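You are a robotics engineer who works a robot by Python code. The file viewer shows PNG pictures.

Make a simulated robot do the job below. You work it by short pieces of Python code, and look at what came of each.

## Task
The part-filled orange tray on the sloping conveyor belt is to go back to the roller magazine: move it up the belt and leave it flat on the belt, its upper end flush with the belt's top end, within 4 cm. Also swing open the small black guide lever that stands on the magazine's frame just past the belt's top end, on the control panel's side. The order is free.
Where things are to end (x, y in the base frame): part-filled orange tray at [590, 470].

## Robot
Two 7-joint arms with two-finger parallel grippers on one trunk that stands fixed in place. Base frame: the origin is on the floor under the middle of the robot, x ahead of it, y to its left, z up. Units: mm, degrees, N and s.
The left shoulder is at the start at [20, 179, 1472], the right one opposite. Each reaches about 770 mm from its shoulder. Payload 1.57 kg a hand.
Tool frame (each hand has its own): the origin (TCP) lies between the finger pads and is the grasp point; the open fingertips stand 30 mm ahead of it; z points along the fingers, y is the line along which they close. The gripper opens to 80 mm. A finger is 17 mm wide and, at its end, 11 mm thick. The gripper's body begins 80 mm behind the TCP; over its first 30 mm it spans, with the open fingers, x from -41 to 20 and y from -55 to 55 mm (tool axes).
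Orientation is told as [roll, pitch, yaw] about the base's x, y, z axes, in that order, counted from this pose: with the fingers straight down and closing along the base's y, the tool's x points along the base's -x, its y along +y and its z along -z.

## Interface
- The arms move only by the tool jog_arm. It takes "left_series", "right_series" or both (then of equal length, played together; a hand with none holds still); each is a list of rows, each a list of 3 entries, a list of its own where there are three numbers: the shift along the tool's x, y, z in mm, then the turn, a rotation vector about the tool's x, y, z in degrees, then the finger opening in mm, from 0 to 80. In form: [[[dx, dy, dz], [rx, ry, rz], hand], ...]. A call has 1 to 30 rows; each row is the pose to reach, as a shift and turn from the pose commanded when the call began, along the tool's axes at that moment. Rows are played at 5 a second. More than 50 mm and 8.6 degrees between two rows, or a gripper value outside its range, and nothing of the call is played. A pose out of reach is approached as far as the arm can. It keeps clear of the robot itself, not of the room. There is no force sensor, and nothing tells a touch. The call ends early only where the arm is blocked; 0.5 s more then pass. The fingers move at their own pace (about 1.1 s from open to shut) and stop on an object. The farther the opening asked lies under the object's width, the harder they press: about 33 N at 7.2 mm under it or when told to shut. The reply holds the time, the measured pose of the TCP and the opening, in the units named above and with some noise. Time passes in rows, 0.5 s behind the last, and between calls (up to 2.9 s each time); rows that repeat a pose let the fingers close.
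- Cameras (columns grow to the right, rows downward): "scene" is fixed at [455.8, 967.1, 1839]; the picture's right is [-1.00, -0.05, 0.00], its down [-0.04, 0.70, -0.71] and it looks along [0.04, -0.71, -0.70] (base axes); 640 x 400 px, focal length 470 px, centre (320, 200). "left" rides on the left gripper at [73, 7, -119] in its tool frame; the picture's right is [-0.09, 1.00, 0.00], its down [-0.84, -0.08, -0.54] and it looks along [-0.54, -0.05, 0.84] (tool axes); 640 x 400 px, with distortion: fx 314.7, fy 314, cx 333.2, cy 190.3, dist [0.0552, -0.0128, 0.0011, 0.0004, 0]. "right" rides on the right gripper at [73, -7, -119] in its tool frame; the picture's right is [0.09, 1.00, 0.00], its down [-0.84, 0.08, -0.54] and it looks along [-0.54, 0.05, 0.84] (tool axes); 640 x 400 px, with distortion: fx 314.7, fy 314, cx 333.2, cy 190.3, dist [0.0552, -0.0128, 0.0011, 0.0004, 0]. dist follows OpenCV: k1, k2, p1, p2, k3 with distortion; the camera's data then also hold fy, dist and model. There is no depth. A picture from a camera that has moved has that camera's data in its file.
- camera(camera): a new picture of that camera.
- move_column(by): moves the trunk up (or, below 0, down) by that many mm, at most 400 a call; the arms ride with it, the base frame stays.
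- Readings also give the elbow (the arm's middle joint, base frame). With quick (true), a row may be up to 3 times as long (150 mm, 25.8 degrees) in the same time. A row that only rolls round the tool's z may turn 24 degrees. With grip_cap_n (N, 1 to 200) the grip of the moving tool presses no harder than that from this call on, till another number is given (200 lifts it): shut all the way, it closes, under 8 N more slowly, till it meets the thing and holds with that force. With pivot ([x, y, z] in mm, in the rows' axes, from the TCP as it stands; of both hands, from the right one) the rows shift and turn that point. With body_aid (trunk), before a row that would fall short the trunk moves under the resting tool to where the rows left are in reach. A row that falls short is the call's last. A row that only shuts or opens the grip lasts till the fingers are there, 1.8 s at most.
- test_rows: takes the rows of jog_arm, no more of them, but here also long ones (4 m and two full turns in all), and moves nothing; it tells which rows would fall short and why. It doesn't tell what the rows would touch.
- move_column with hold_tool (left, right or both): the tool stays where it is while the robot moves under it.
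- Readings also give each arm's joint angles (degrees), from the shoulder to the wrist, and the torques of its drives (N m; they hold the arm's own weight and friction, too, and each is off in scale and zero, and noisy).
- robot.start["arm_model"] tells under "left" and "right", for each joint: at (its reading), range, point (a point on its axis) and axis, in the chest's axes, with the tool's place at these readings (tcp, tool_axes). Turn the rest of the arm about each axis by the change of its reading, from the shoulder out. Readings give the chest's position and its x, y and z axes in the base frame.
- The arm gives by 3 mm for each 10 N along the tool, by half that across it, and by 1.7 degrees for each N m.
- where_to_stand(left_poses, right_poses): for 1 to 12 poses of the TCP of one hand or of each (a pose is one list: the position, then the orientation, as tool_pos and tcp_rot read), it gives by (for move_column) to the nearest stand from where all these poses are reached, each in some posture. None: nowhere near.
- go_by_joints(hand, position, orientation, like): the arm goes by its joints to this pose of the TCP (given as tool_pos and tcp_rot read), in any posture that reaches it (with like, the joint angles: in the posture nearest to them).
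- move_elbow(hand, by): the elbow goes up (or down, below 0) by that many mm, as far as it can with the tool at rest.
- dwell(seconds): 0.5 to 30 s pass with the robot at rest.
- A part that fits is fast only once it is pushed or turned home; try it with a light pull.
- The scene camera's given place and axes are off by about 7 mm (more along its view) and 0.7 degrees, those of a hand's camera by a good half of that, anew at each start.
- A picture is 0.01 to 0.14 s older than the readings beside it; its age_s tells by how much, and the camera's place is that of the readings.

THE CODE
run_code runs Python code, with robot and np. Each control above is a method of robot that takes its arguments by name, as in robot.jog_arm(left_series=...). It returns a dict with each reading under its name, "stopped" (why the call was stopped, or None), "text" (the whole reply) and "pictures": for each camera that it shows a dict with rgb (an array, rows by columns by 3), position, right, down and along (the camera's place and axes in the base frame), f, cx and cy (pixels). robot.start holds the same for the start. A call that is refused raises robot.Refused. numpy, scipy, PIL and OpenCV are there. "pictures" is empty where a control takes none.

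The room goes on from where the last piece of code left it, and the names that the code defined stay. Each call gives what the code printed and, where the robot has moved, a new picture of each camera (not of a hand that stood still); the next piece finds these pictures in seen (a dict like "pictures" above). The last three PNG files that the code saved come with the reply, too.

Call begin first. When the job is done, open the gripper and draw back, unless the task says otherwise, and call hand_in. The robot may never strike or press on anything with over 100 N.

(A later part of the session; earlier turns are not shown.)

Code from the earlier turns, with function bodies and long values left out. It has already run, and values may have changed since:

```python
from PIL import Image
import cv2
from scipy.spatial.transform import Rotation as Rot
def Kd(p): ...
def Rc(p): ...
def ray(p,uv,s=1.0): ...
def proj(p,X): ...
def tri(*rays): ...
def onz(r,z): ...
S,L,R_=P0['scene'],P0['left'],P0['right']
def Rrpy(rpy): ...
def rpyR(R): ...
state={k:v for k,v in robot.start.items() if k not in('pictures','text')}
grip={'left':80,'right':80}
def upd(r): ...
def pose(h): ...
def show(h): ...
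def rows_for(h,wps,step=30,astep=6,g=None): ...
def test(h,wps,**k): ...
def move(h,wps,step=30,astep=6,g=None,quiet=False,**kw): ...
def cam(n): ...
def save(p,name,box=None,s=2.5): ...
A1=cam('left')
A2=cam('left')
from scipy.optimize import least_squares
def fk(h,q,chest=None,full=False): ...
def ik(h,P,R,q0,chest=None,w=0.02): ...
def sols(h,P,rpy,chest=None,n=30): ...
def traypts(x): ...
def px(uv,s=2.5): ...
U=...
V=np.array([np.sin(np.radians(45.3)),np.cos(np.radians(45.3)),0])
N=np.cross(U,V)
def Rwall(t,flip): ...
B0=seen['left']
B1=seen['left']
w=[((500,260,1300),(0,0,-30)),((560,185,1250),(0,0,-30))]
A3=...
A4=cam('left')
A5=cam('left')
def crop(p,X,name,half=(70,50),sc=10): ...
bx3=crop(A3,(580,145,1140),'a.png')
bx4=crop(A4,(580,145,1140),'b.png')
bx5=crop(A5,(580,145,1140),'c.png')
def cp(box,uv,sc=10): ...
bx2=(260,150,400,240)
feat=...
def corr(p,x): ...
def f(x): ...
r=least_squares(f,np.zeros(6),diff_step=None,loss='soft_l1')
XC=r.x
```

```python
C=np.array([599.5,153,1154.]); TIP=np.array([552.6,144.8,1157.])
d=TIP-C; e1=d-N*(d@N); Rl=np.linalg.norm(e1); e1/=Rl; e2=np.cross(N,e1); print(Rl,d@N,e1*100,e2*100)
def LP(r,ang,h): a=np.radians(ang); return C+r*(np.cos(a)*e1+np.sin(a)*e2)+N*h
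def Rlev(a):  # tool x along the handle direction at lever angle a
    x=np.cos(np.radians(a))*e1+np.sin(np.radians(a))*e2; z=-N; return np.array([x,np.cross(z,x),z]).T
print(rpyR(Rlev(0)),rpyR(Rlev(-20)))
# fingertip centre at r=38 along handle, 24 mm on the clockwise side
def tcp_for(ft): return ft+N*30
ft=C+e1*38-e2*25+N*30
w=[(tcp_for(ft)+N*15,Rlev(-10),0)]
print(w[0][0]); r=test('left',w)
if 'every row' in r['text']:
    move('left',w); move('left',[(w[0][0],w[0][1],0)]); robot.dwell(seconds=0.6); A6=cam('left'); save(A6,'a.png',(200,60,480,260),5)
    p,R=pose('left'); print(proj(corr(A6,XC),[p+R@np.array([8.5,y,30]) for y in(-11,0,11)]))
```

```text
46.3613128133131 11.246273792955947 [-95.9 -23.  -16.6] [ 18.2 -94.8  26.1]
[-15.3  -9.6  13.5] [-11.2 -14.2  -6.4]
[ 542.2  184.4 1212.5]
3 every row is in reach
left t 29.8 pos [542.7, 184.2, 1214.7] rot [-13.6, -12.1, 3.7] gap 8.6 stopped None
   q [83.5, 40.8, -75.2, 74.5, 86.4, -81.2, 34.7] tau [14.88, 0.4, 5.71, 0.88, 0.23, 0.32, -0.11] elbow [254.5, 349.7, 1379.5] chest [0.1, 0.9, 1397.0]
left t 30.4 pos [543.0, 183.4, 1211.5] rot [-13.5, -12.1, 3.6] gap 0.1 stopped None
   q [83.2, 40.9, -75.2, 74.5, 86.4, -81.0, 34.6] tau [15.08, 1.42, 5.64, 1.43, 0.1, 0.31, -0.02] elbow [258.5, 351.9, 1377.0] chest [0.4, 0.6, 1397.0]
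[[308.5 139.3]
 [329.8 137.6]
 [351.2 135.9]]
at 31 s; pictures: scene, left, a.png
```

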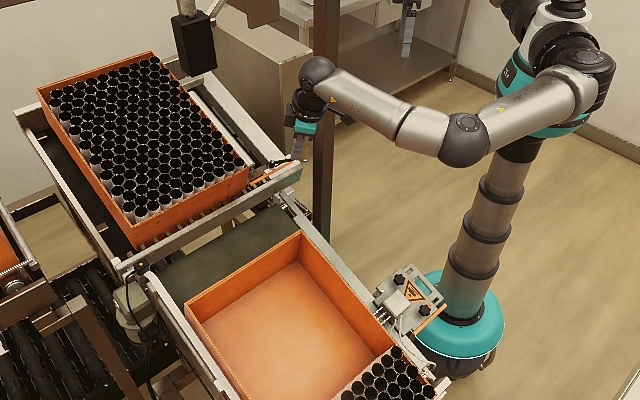

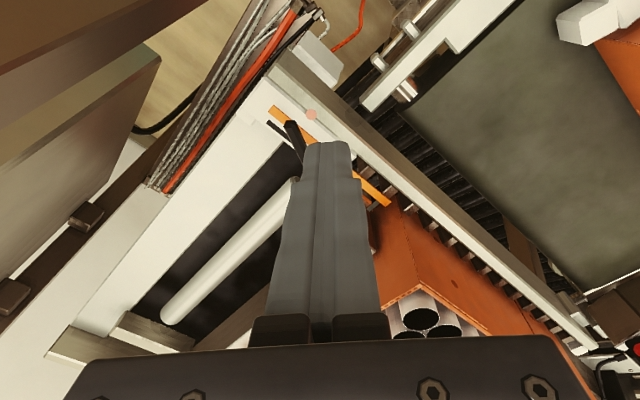

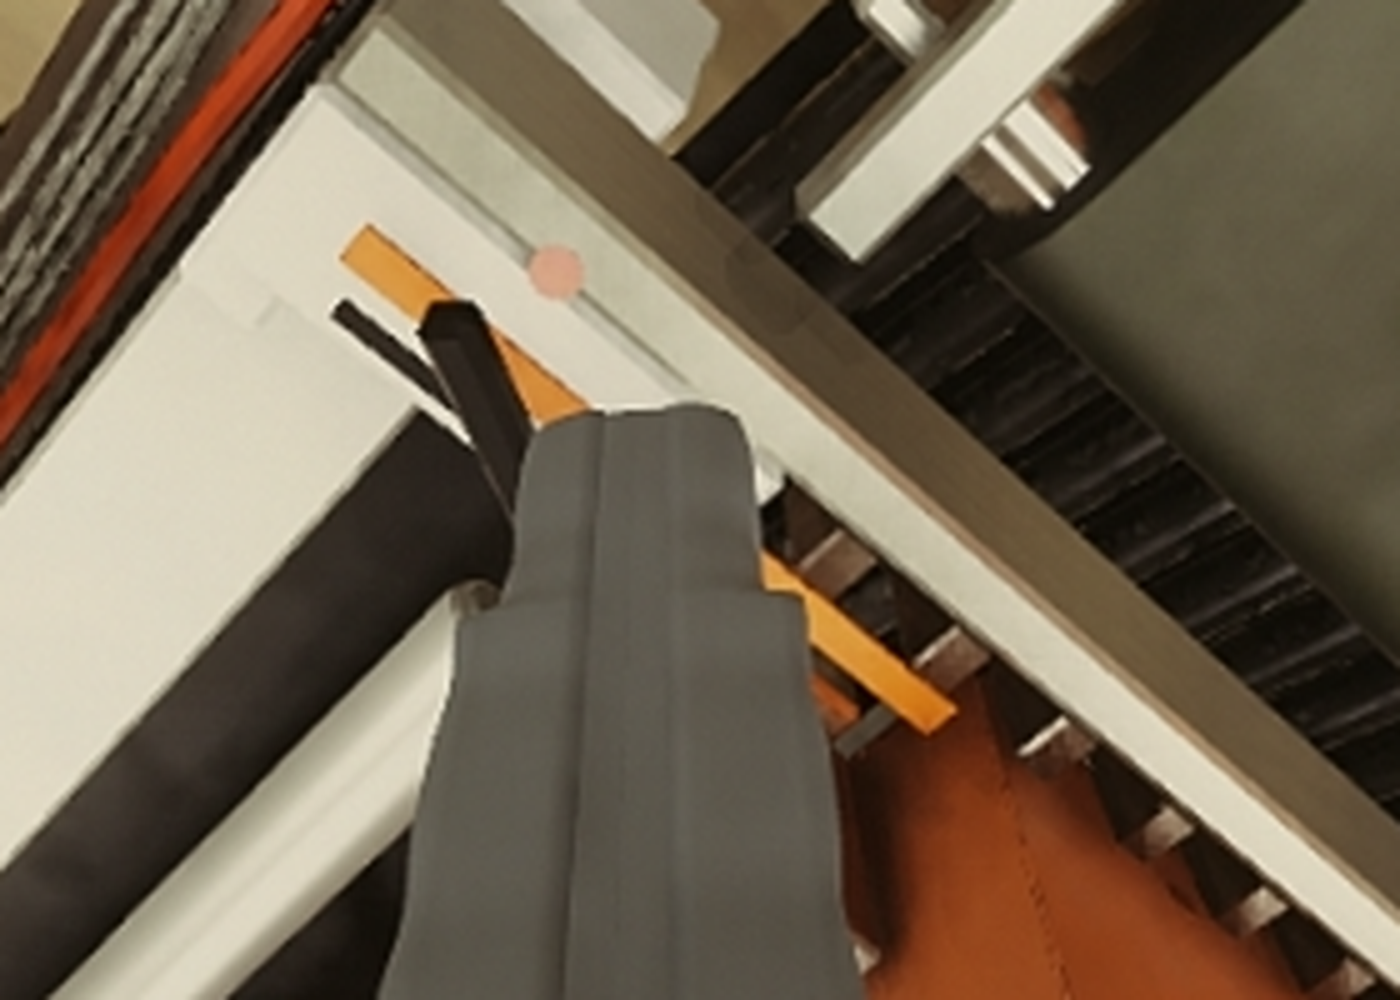

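```python
print(tri(*[ray(corr(p,XC),uv) for p,uv in feat['dot']+[(A6,cp((200,60),(556,272),5))]]))
print(tri(*[ray(corr(p,XC),uv) for p,uv in feat['tipc']+[(A6,cp((200,60),(452,322),5))]]))
def lev_local(h='left'):
    p,R=pose(h); ft=p+R[:,2]*30; d=ft-C; return np.array([d@e1,d@e2,d@N])
def goft(a,b,h,ang=-10,step=10):
    r=move('left',[(tcp_for(C+e1*a+e2*b+N*h),Rlev(ang),0)],step=step,quiet=True)
    upd(robot.dwell(seconds=0.5)); print('ft',lev_local(),'tau',state['left_joint torques'],r['stopped']); 
def strip(pics,name,X=None,half=(45,45),sc=6):
    ims=[]
    for p in pics:
        c=np.round(proj(p,X)[0]).astype(int); im=Image.fromarray(p['rgb']).crop((c[0]-half[0],c[1]-half[1],c[0]+half[0],c[1]+half[1])); ims.append(np.array(im.resize((im.width*sc,im.height*sc),Image.LANCZOS)))
    Image.fromarray(np.hstack(ims)).save(name)
goft(37,-26,-4); D0=cam('left')
goft(37,-18,-4,step=4); D1=cam('left')
strip([D0,D1],'a.png',TIP,half=(60,60))
print(proj(corr(D0,XC),TIP),proj(corr(D1,XC),TIP))
```

```text
(array([ 566.3,  147.8, 1123.7]), array([1. , 0.5, 0.9, 0.6, 0.9]))
(array([ 553.5,  144.5, 1155.8]), array([0.7, 1.1, 0.9, 0.3, 1. ]))
ft [ 37.5 -26.8  -3.5] tau [15.42, 1.47, 5.84, 1.38, 0.15, 0.32, -0.03] None
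ft [ 37.3 -15.7  -4.2] tau [15.88, 0.38, 5.49, 1.15, 0.23, 0.41, -0.01] None
[[272.4 161.4]] [[288.9 160.4]]
at 34 s; pictures: scene, left, a.png
```

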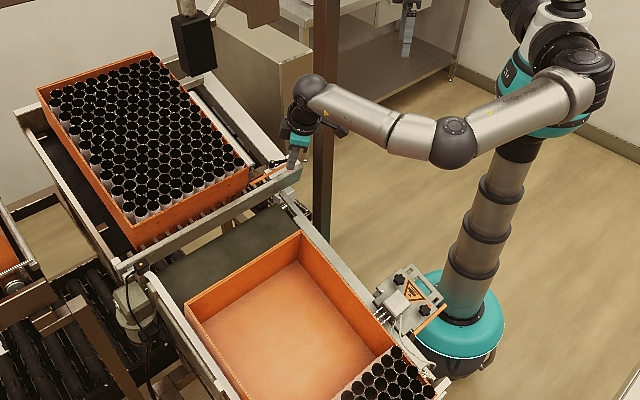

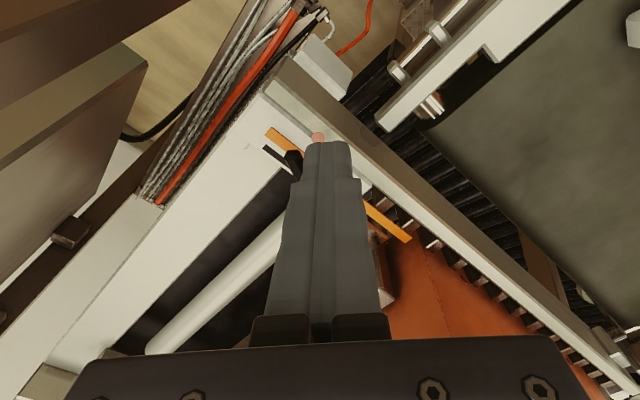

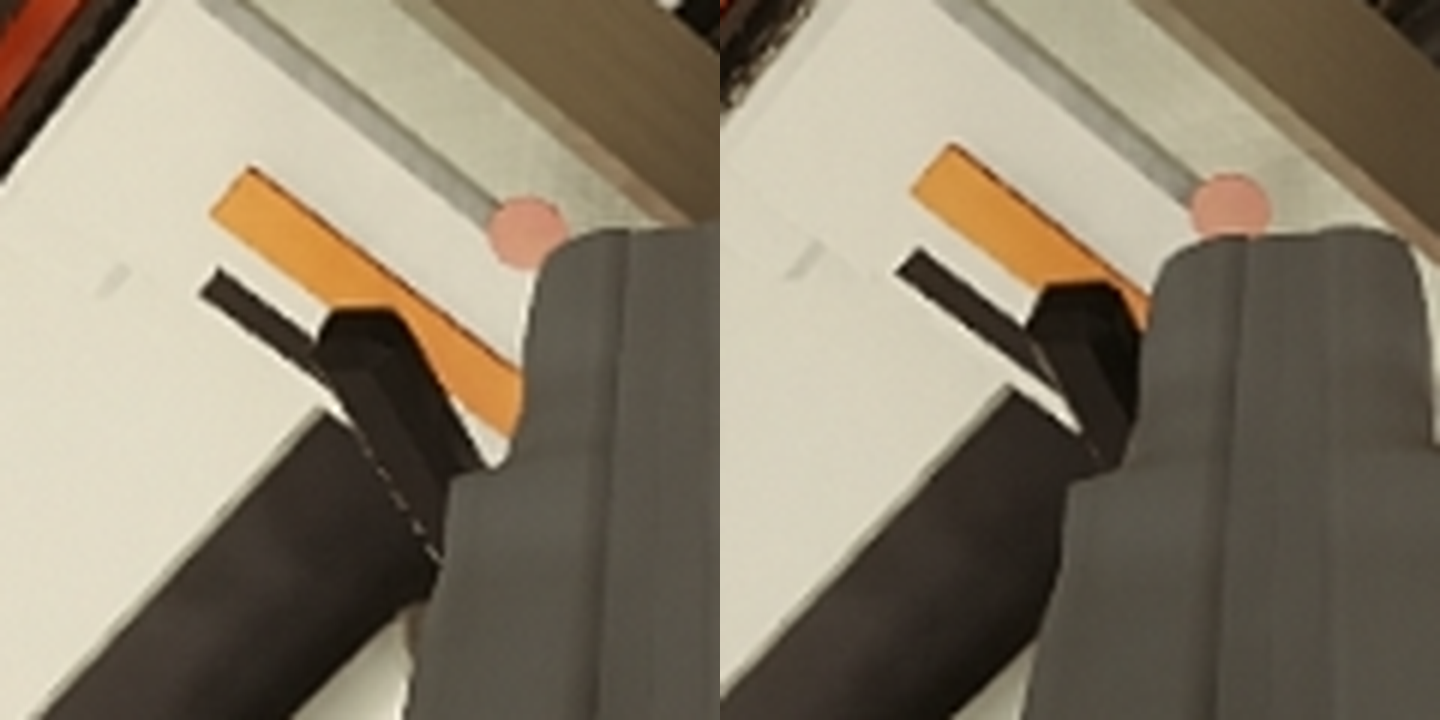

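```python
def rel(dv,h='left',n=2,wait=0.5,rv=(0,0,0)):
    p,R=pose(h); d=R.T@np.array(dv,float); rv=R.T@np.array(rv,float)
    rows=[[[float(x) for x in d*(i+1)/n],[float(x) for x in rv*(i+1)/n],float(grip[h])] for i in range(n)]
    r=upd(robot.jog_arm(**{h+'_series':rows})); st=r['stopped']
    if wait: upd(robot.dwell(seconds=wait))
    return st
def jac(h):
    q=np.array(state[h+'_joint angles']); p,R=fk(h,q); J=[]
    for i in range(7):
        qq=q.copy(); qq[i]+=0.01; p2,R2=fk(h,qq); J.append((p2+R2[:,2]*20-p-R[:,2]*20)/np.radians(0.01)/1000)
    return np.array(J)
def force(tau0,h='left'):
    dt=np.array(state[h+'_joint torques'])-tau0; W=1/np.array([.6,.6,.3,.3,.1,.1,.05])
    return np.linalg.lstsq(jac(h)*W[:,None],dt*W,rcond=None)[0]
tau0=np.array(state['left_joint torques']); pics=[D1]
for i in range(2):
    st=rel(e2*2); F=force(tau0); print('ft',lev_local(),'tau',state['left_joint torques'],'F',F,F@e2,st); pics.append(cam('left'))
    if abs(F@e2)>12: break
strip(pics,'a.png',TIP,half=(45,50),sc=6)
```

```text
ft [ 37.4 -15.5  -4.2] tau [16.95, -1.0, 6.03, 1.9, 0.64, 0.73, -0.04] F [-0.  -2.1  1.3] 2.3317859365005646 None
ft [ 37.1 -17.6  -3.4] tau [16.58, -1.44, 6.58, 2.46, 0.89, 0.91, -0.04] F [-0.1 -3.4  1.9] 3.713591991820161 None
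at 37 s; pictures: scene, a.png
```

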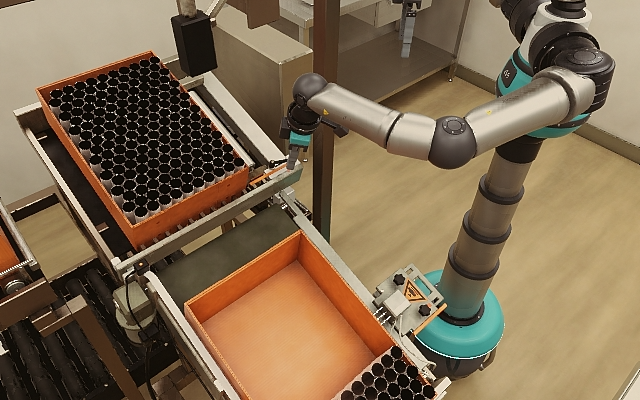

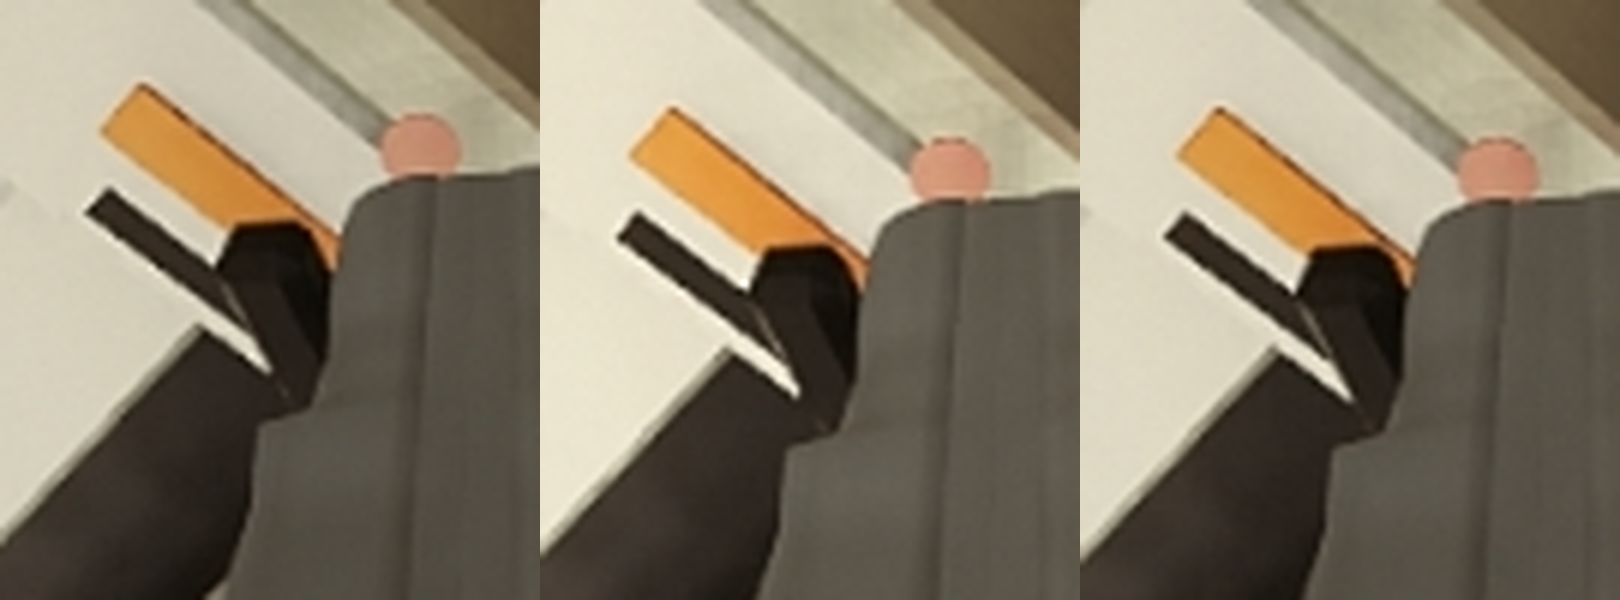

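```python
pics=[]; tot=4
for i in range(4):
    st=rel(e2*2); tot+=2; F=force(tau0); print(tot,'ft',lev_local(),'tau',state['left_joint torques'],'F',F,F@e2,st); pics.append(cam('left'))
    if abs(F@e2)>11: break
strip(pics,'a.png',TIP,half=(40,50),sc=5)
```

```text
6 ft [ 36.2 -16.1  -4.5] tau [16.83, -2.68, 6.62, 2.89, 1.25, 1.22, -0.04] F [ 0.4 -5.5  1.5] 5.7048028114476885 None
8 ft [ 36.3 -15.9  -4.5] tau [17.63, -3.59, 7.16, 3.22, 1.53, 1.42, -0.1] F [ 0.2 -6.8  2.8] 7.194830398887701 None
10 ft [ 38.5 -15.   -3.9] tau [17.61, -4.97, 7.41, 3.8, 1.72, 2.06, -0.07] F [ 2.4 -9.4  1.7] 9.77533469030193 None
12 ft [ 38.6 -14.7  -3.8] tau [17.46, -5.59, 7.65, 4.0, 1.98, 2.26, -0.08] F [  2.6 -10.7   1.6] 11.07337228914472 None
at 41 s; pictures: scene, a.png
```

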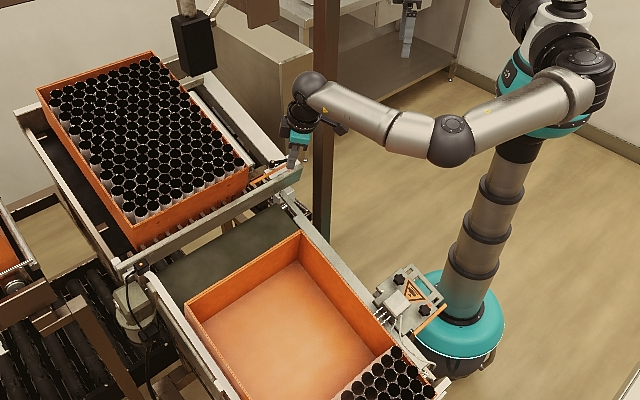

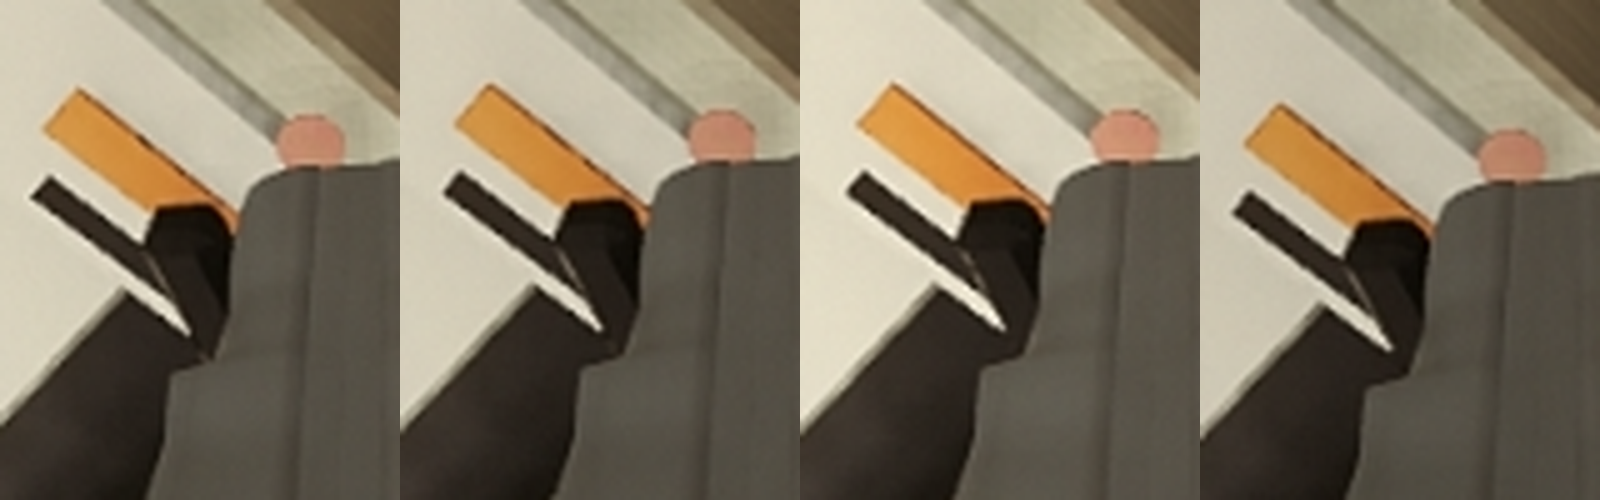

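```python
rel(-e2*20,n=3); print(lev_local(),state['left_joint torques'])
rel(N*36,n=3); print(lev_local())
goft(38,27,32); 
goft(38,27,-4); D2=cam('left')
strip([D2],'a.png',TIP,half=(80,60),sc=6)
```

```text
[ 38.1 -24.4  -4.1] [15.9, 1.13, 5.28, 1.27, 0.12, 0.29, -0.01]
[ 37.3 -25.9  31.4]
ft [36.5 28.2 31.2] tau [15.79, 0.9, 5.62, 1.14, 0.12, 0.34, -0.03] None
ft [38.2 25.9 -3. ] tau [16.15, 0.99, 5.31, 1.38, 0.1, 0.33, 0.01] None
at 48 s; pictures: scene, left, a.png
```

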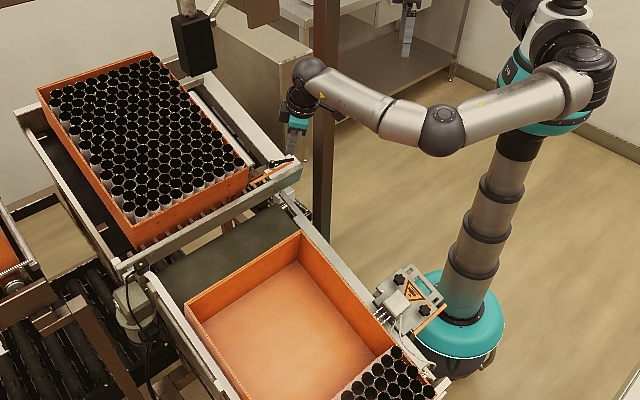

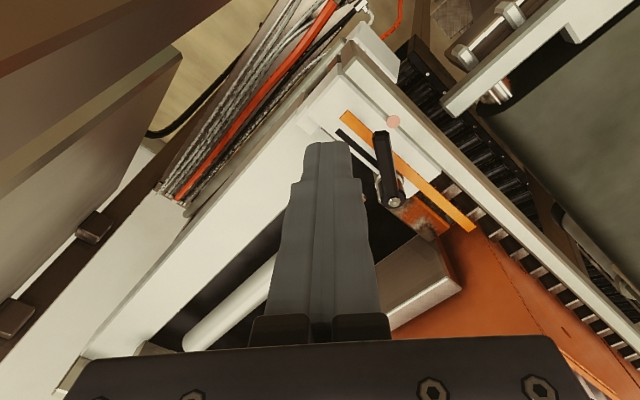

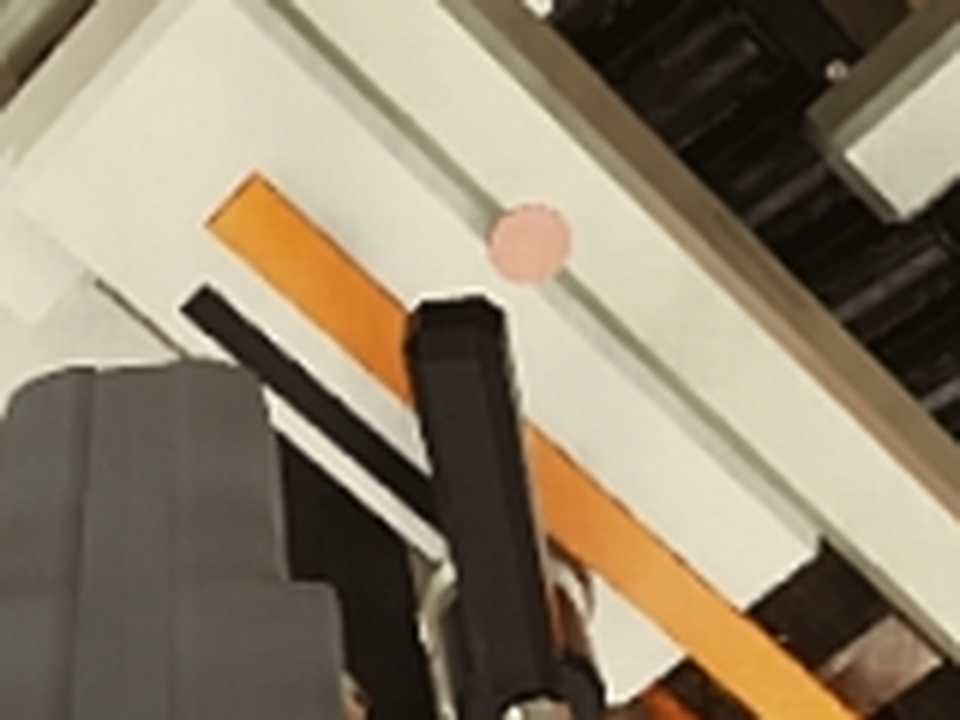

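```python
tau0=np.array(state['left_joint torques']); pics=[]; tot=0
for dd in (8,3,3,3,3,3):
    st=rel(-e2*dd); tot+=dd; F=force(tau0); print(tot,'ft',lev_local(),'tau',state['left_joint torques'],'F',F,F@e2,st); pics.append(cam('left'))
    if abs(F@e2)>11: break
strip(pics[-4:],'a.png',TIP,half=(40,60),sc=5)
```

```text
8 ft [40.1 18.  -2.7] tau [16.73, 0.46, 5.42, 1.47, 0.11, 0.32, -0.03] F [-0.2 -0.   0.6] 0.14452192665858368 None
11 ft [39.6 15.4 -3. ] tau [16.07, 0.68, 5.0, 1.36, 0.07, 0.25, -0.01] F [-0.1  0.1 -0.6] -0.23726428007135497 None
14 ft [39.6 14.7 -3. ] tau [14.84, 2.67, 4.41, 1.06, -0.09, -0.46, -0.02] F [-2.3  2.5 -1. ] -3.0813540780615924 None
17 ft [39.7 13.4 -3.6] tau [15.12, 4.51, 4.35, 0.05, -0.68, -0.86, -0.06] F [-2.5  6.  -0.2] -6.145885289575819 None
20 ft [39.7 14.  -2. ] tau [14.58, 5.87, 3.73, -0.41, -1.18, -1.24, -0.09] F [-2.6  8.4 -1.2] -8.704555381682862 None
23 ft [38.  12.8 -2.1] tau [13.96, 7.46, 3.2, -1.27, -1.58, -1.53, -0.08] F [-2.4 10.5 -2.2] -11.010658907110393 None
at 54 s; pictures: scene, left, a.png
```

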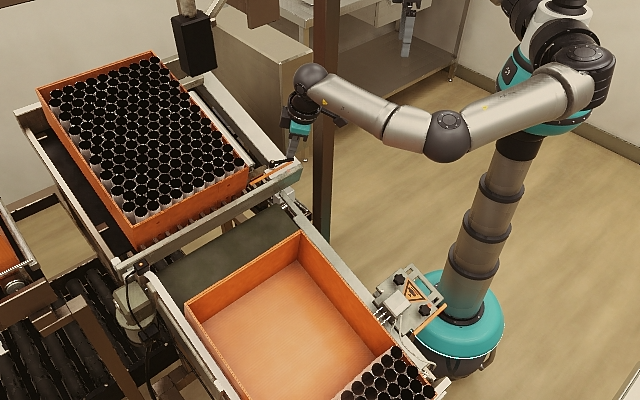

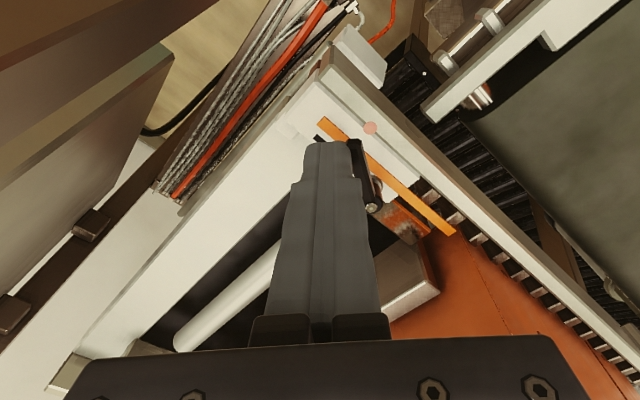

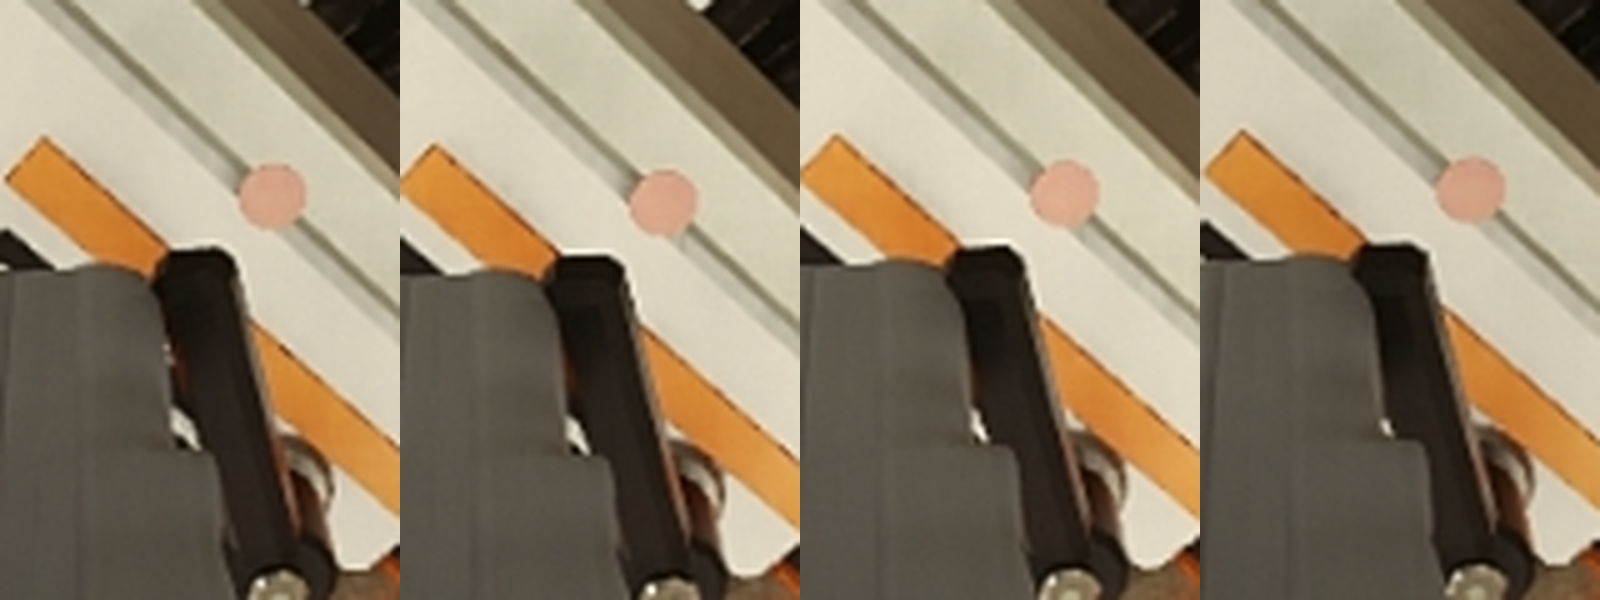

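```python
rel(e2*23,n=3); print(lev_local(),state['left_joint torques']); D3=cam('left')
def warp_to(p,h=11,half=70,sc=8,cen=None):
    # view rectified on the plane at height h over the hub top, axes V (right) and U (up)
    cen=C if cen is None else cen
    g=np.arange(-half,half,1/sc); a,b=np.meshgrid(g,g)
    X=cen+N*h+a.reshape(-1,1)*V+b.reshape(-1,1)*U
    uv=proj(corr(p,XC),X).reshape(len(g),len(g),2).astype(np.float32)
    return cv2.remap(p['rgb'],uv[...,0],uv[...,1],cv2.INTER_CUBIC)
def box(p,b,sc): return np.array(Image.fromarray(p['rgb']).crop(b).resize(((b[2]-b[0])*sc,(b[3]-b[1])*sc),Image.LANCZOS))
def bright(a,g=0.55): return (255*(a/255.)**g).astype(np.uint8)
Image.fromarray(bright(np.hstack([box(D2,(350,105,430,225),9),box(D3,(350,105,430,225),9)]))).save('a.png')
```

```text
[38.8 25.9 -3.5] [16.15, 0.88, 5.47, 1.3, 0.14, 0.28, 0.0]
at 56 s; pictures: scene, left, a.png
```

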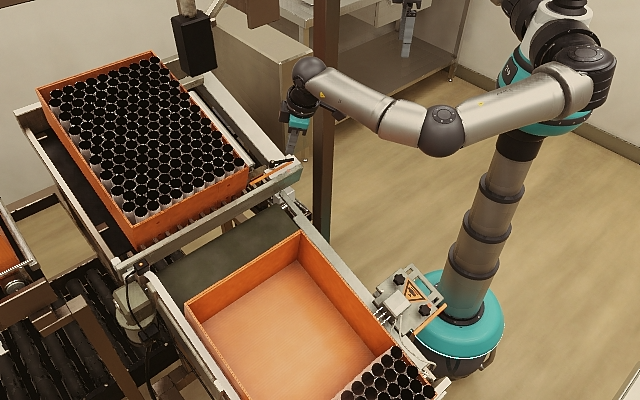

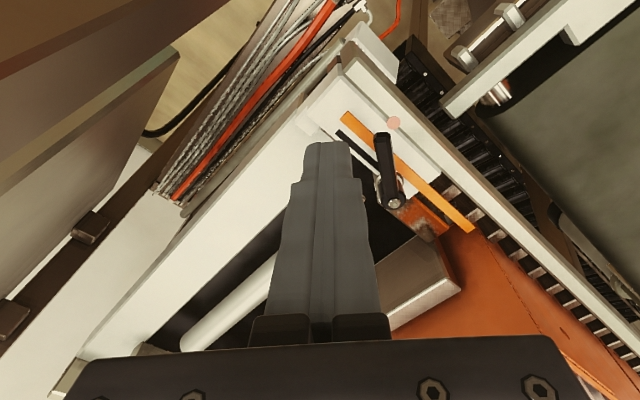

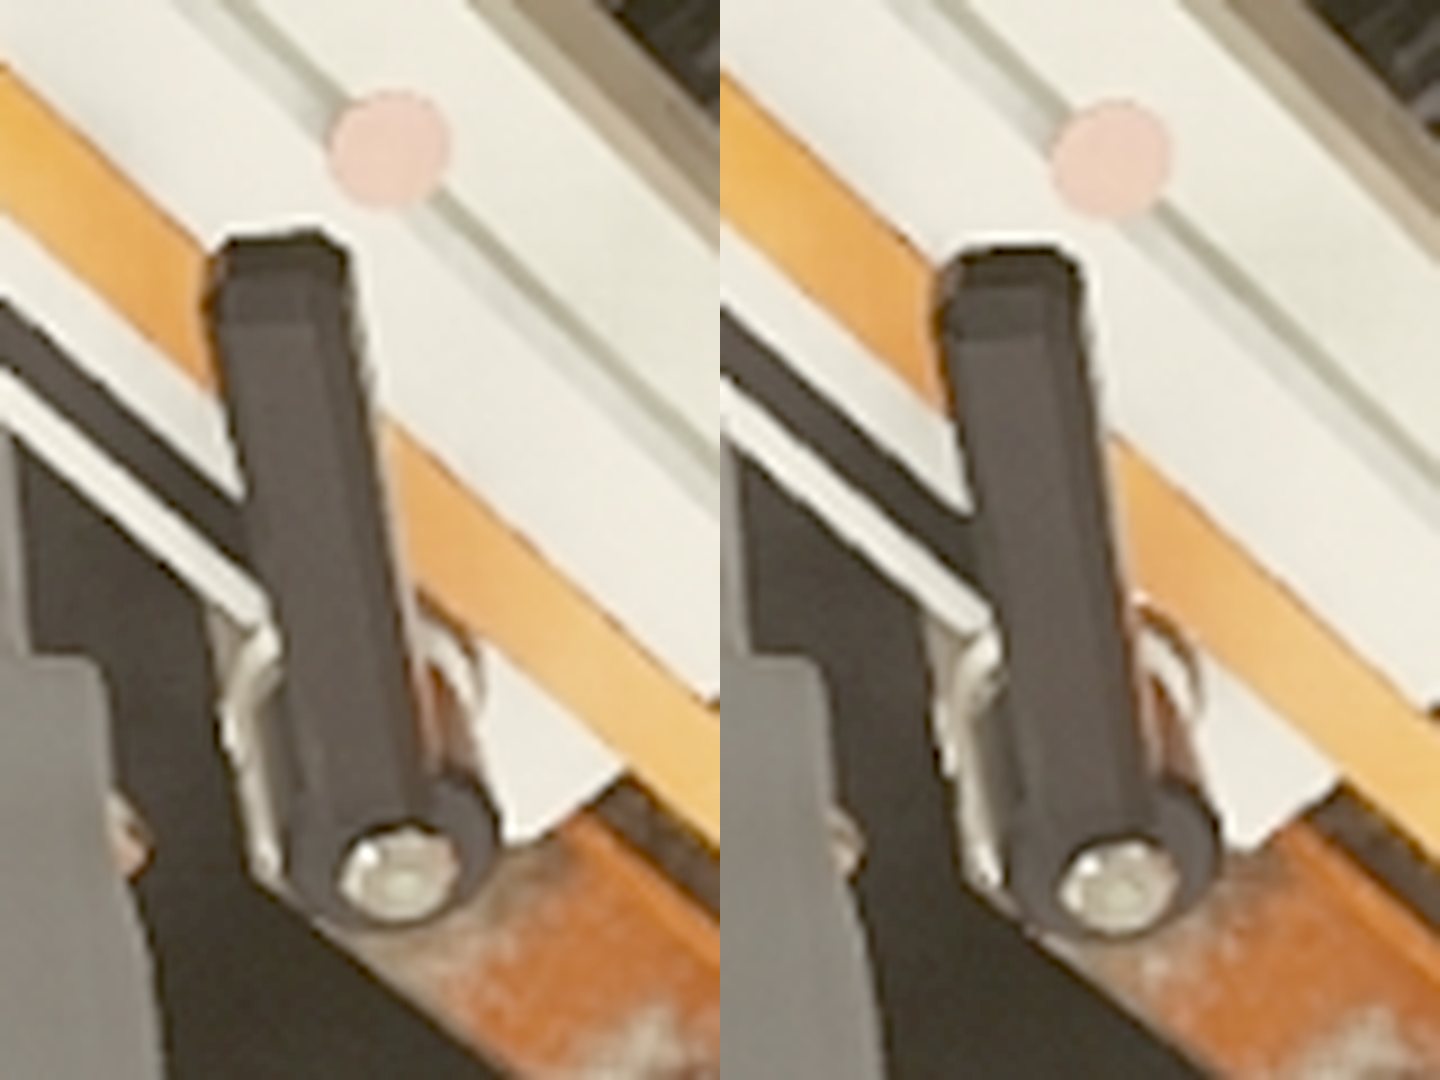

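```python
rel(N*36,n=3)
goft(37,-26,32); goft(37,-26,-4); D4=cam('left')
print(D0['position'],D4['position'])
Image.fromarray(bright(np.hstack([box(D0,(240,115,320,205),9),box(D4,(240,115,320,205),9)]))).save('a.png')
```

```text
ft [ 36.2 -26.6  31.4] tau [15.76, 0.37, 5.66, 1.42, 0.15, 0.3, -0.03] None
ft [ 37.  -25.6  -4. ] tau [15.98, 1.57, 5.36, 1.71, 0.1, 0.27, -0.04] None
[ 455.8  203.3 1263.6] [ 454.   202.3 1263.2]
at 61 s; pictures: scene, left, a.png
```

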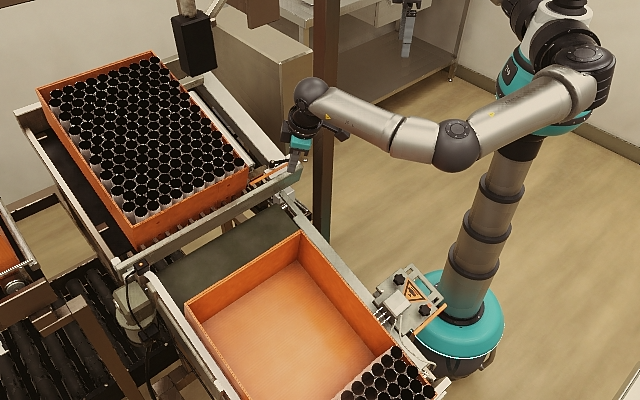

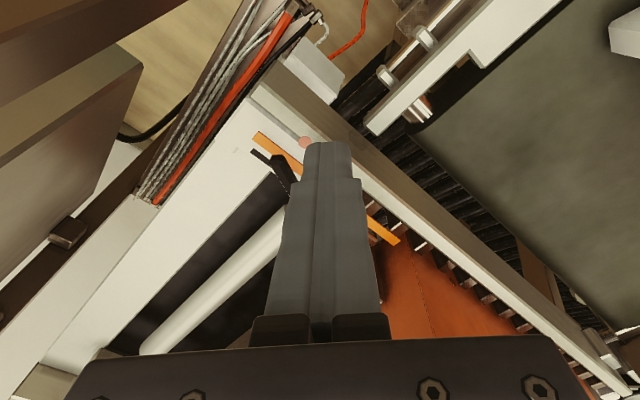

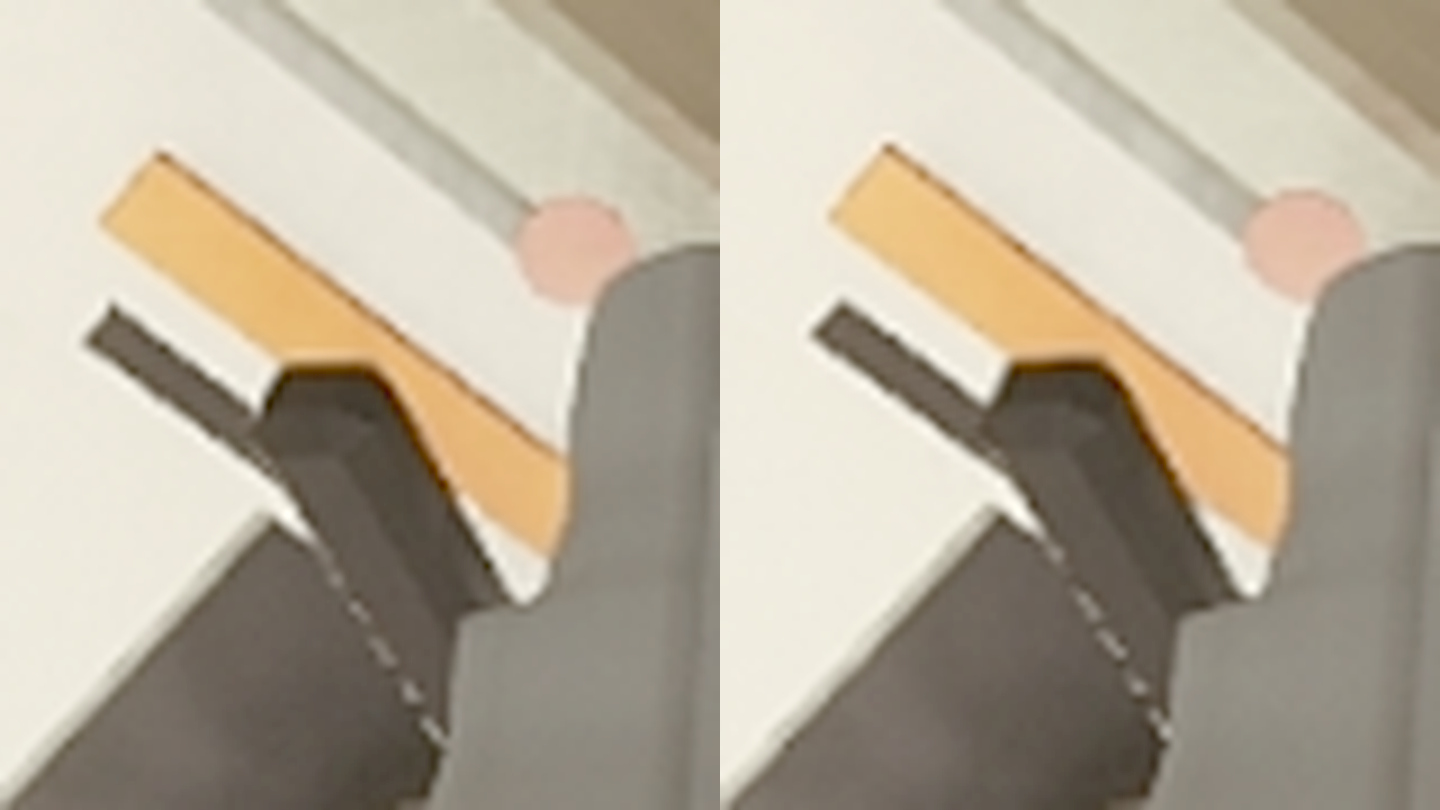

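```python
rel(e1*9); print(lev_local())
tau0=np.array(state['left_joint torques']); pics=[]; tot=0
for dd in (9,5,4,4,4,4,3):
    st=rel(e2*dd); tot+=dd; F=force(tau0); ll=lev_local(); print(tot,'ft',ll,'tau',state['left_joint torques'],'F',F,round(F@e2,1),st); pics.append(cam('left'))
    if abs(F@e2)>19 or ll[1]>-7: break
strip(pics[-4:],'a.png',TIP,half=(40,60),sc=5)
```

```text
[ 47.7 -27.   -3.8]
9 ft [ 47.4 -17.1  -4.2] tau [15.7, 0.35, 5.62, 1.44, 0.22, 0.38, -0.02] F [-0.  -0.5  0.1] 0.5 None
14 ft [ 47.1 -15.6  -4.1] tau [16.3, -2.18, 6.24, 2.49, 0.82, 1.33, -0.03] F [ 2.1 -5.2 -0.2] 5.3 None
18 ft [ 46.8 -14.8  -3.4] tau [17.01, -3.82, 6.95, 3.48, 1.37, 1.76, -0.08] F [ 2.  -8.1  1.2] 8.4 None
22 ft [47.7 -4.8 -4.5] tau [16.18, -0.08, 6.28, 2.16, 0.5, 0.86, -0.06] F [ 0.8 -2.5  1.1] 2.8 None
at 67 s; pictures: scene, left, a.png
```

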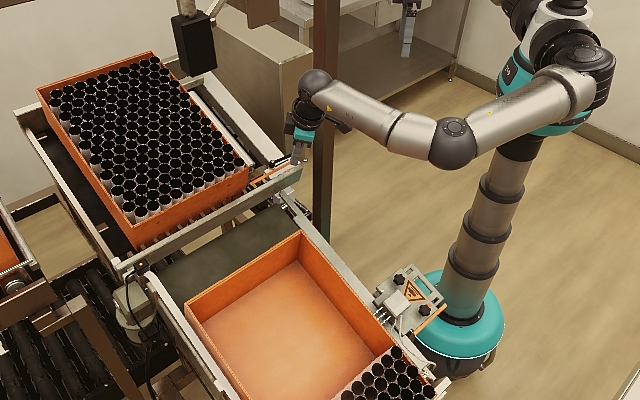

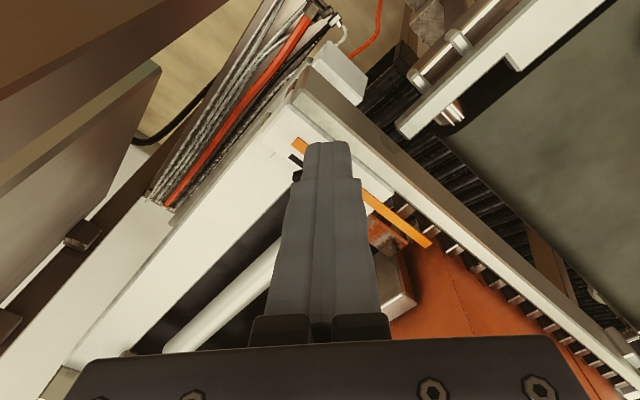

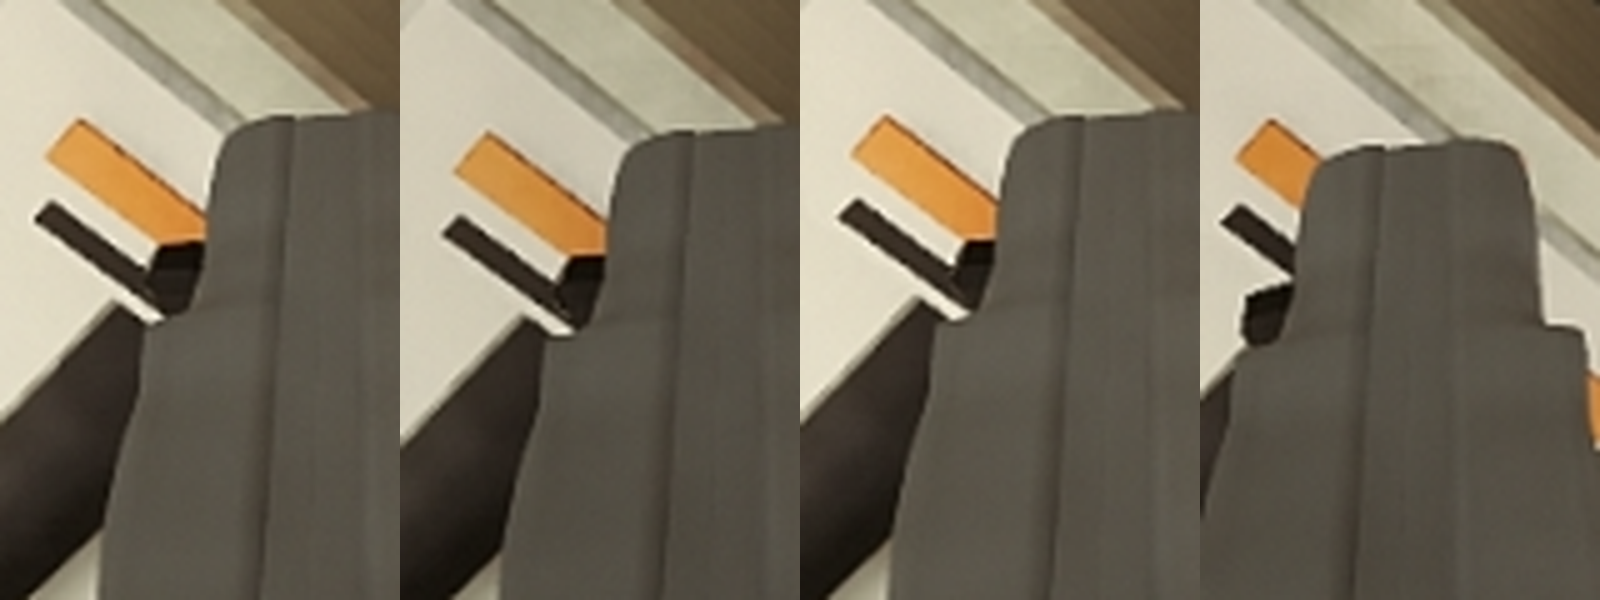

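```python
xh=np.array([np.cos(np.radians(-10)),np.sin(np.radians(-10))]); yh=np.array([-xh[1],xh[0]])
def cen(th,r):
    a=np.radians(th); return r*np.array([np.cos(a),np.sin(a)])+4*np.array([np.sin(a),-np.cos(a)])+8*xh-11*yh
cur=np.array([47.3,-4.0]); pics=[]
for th,rr in ((26,38),(36,36),(46,35),(56,35),(66,35),(76,35)):
    c=cen(th,rr); d=c-cur; st=rel(e1*d[0]+e2*d[1]); cur=c
    F=force(tau0); tdir=-np.sin(np.radians(th))*e1+np.cos(np.radians(th))*e2
    print(th,c,'ft',lev_local(),'F',F,round(F@tdir,1),st); pics.append(cam('left'))
    if np.linalg.norm(F)>8: break
strip(pics[-4:],'a.png',C,half=(80,70),sc=3)
save(cam('scene'),'b.png',(230,120,330,200),10)
```

```text
26 [41.9  0.8] ft [43.7  0.1 -4.6] F [ 3.3 -0.4  1.6] 2.7 None
36 [37.4  5.7] ft [39.   7.2 -4.8] F [4.1 0.3 2.3] 3.4 None
46 [33.2 10.2] ft [36.2 11.1 -2.5] F [4.4 0.8 2. ] 3.8 None
56 [28.9 14.6] ft [31.  15.1 -4. ] F [4.1 1.2 0.8] 3.5 None
66 [23.9 18.1] ft [27.8 19.9 -4.5] F [5.3 1.8 1.9] 5.3 None
76 [18.3 20.8] ft [26.4 20.3 -3.6] F [14.   0.3  3.5] 14.5 None
at 74 s; pictures: scene, left, a.png, b.png
```

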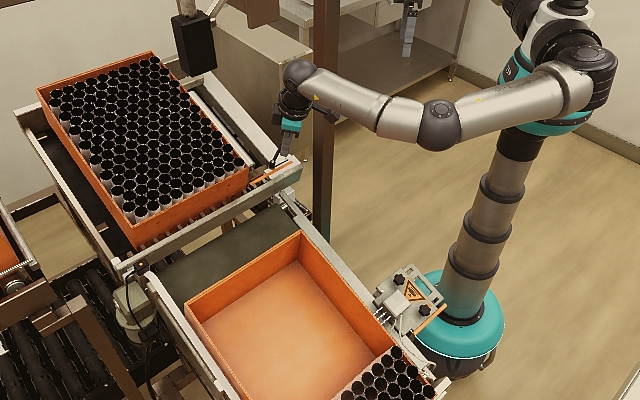

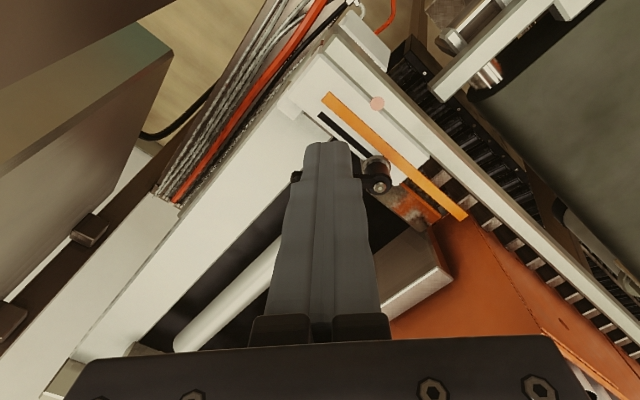

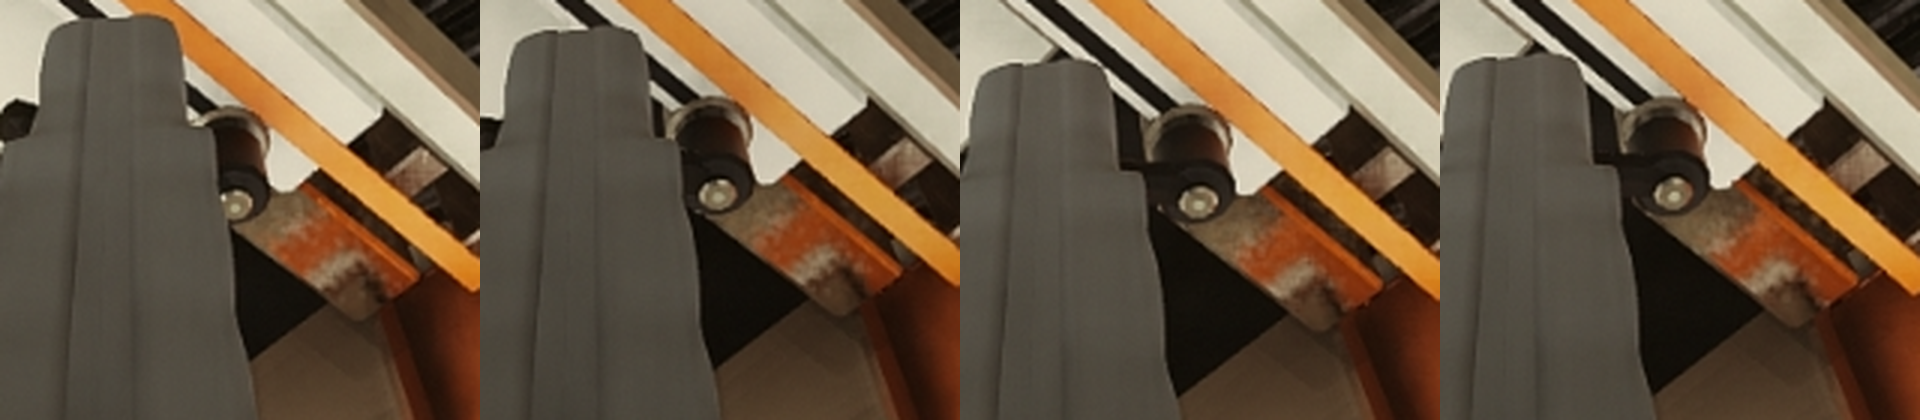

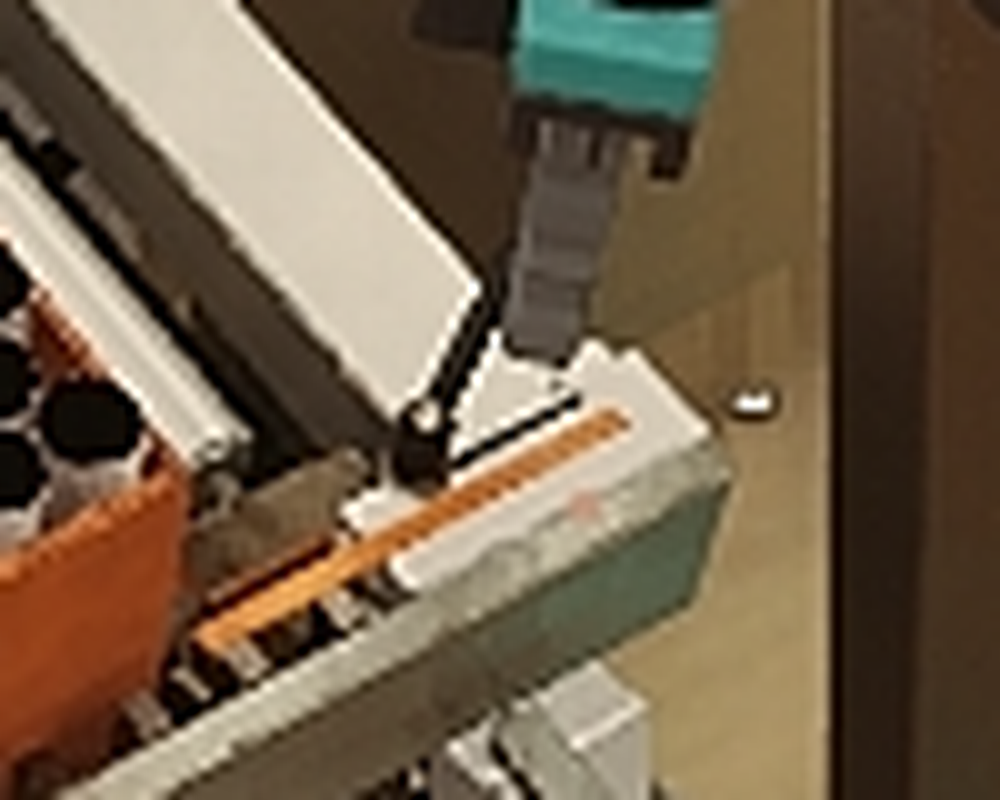

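```python
tdir=-np.sin(np.radians(62))*e1+np.cos(np.radians(62))*e2
rel(-tdir*20,n=3); print(lev_local(),force(tau0))
rel(N*55,n=3)
move('left',[((560,185,1250),(0,0,-30),80)],astep=4); robot.dwell(seconds=1.0); upd(robot.dwell(seconds=0.5)); A7=cam('left')
Image.fromarray(np.hstack([box(A3,(250,110,380,220),6),box(A7,(250,110,380,220),6)])).save('a.png')
```

```text
[36.2 11.8 -4.3] [-0.  -0.1 -0.2]
left t 79.9 pos [560.2, 184.5, 1251.2] rot [0.1, -0.2, -29.9] gap 80.0 stopped None
   q [92.3, 20.8, -78.7, 43.0, 82.4, -99.6, -8.1] tau [18.04, -0.3, 3.28, 0.87, -0.04, 0.02, -0.05] elbow [301.2, 256.2, 1419.5] chest [1.1, 1.1, 1402.6]
at 81 s; pictures: scene, left, a.png
```

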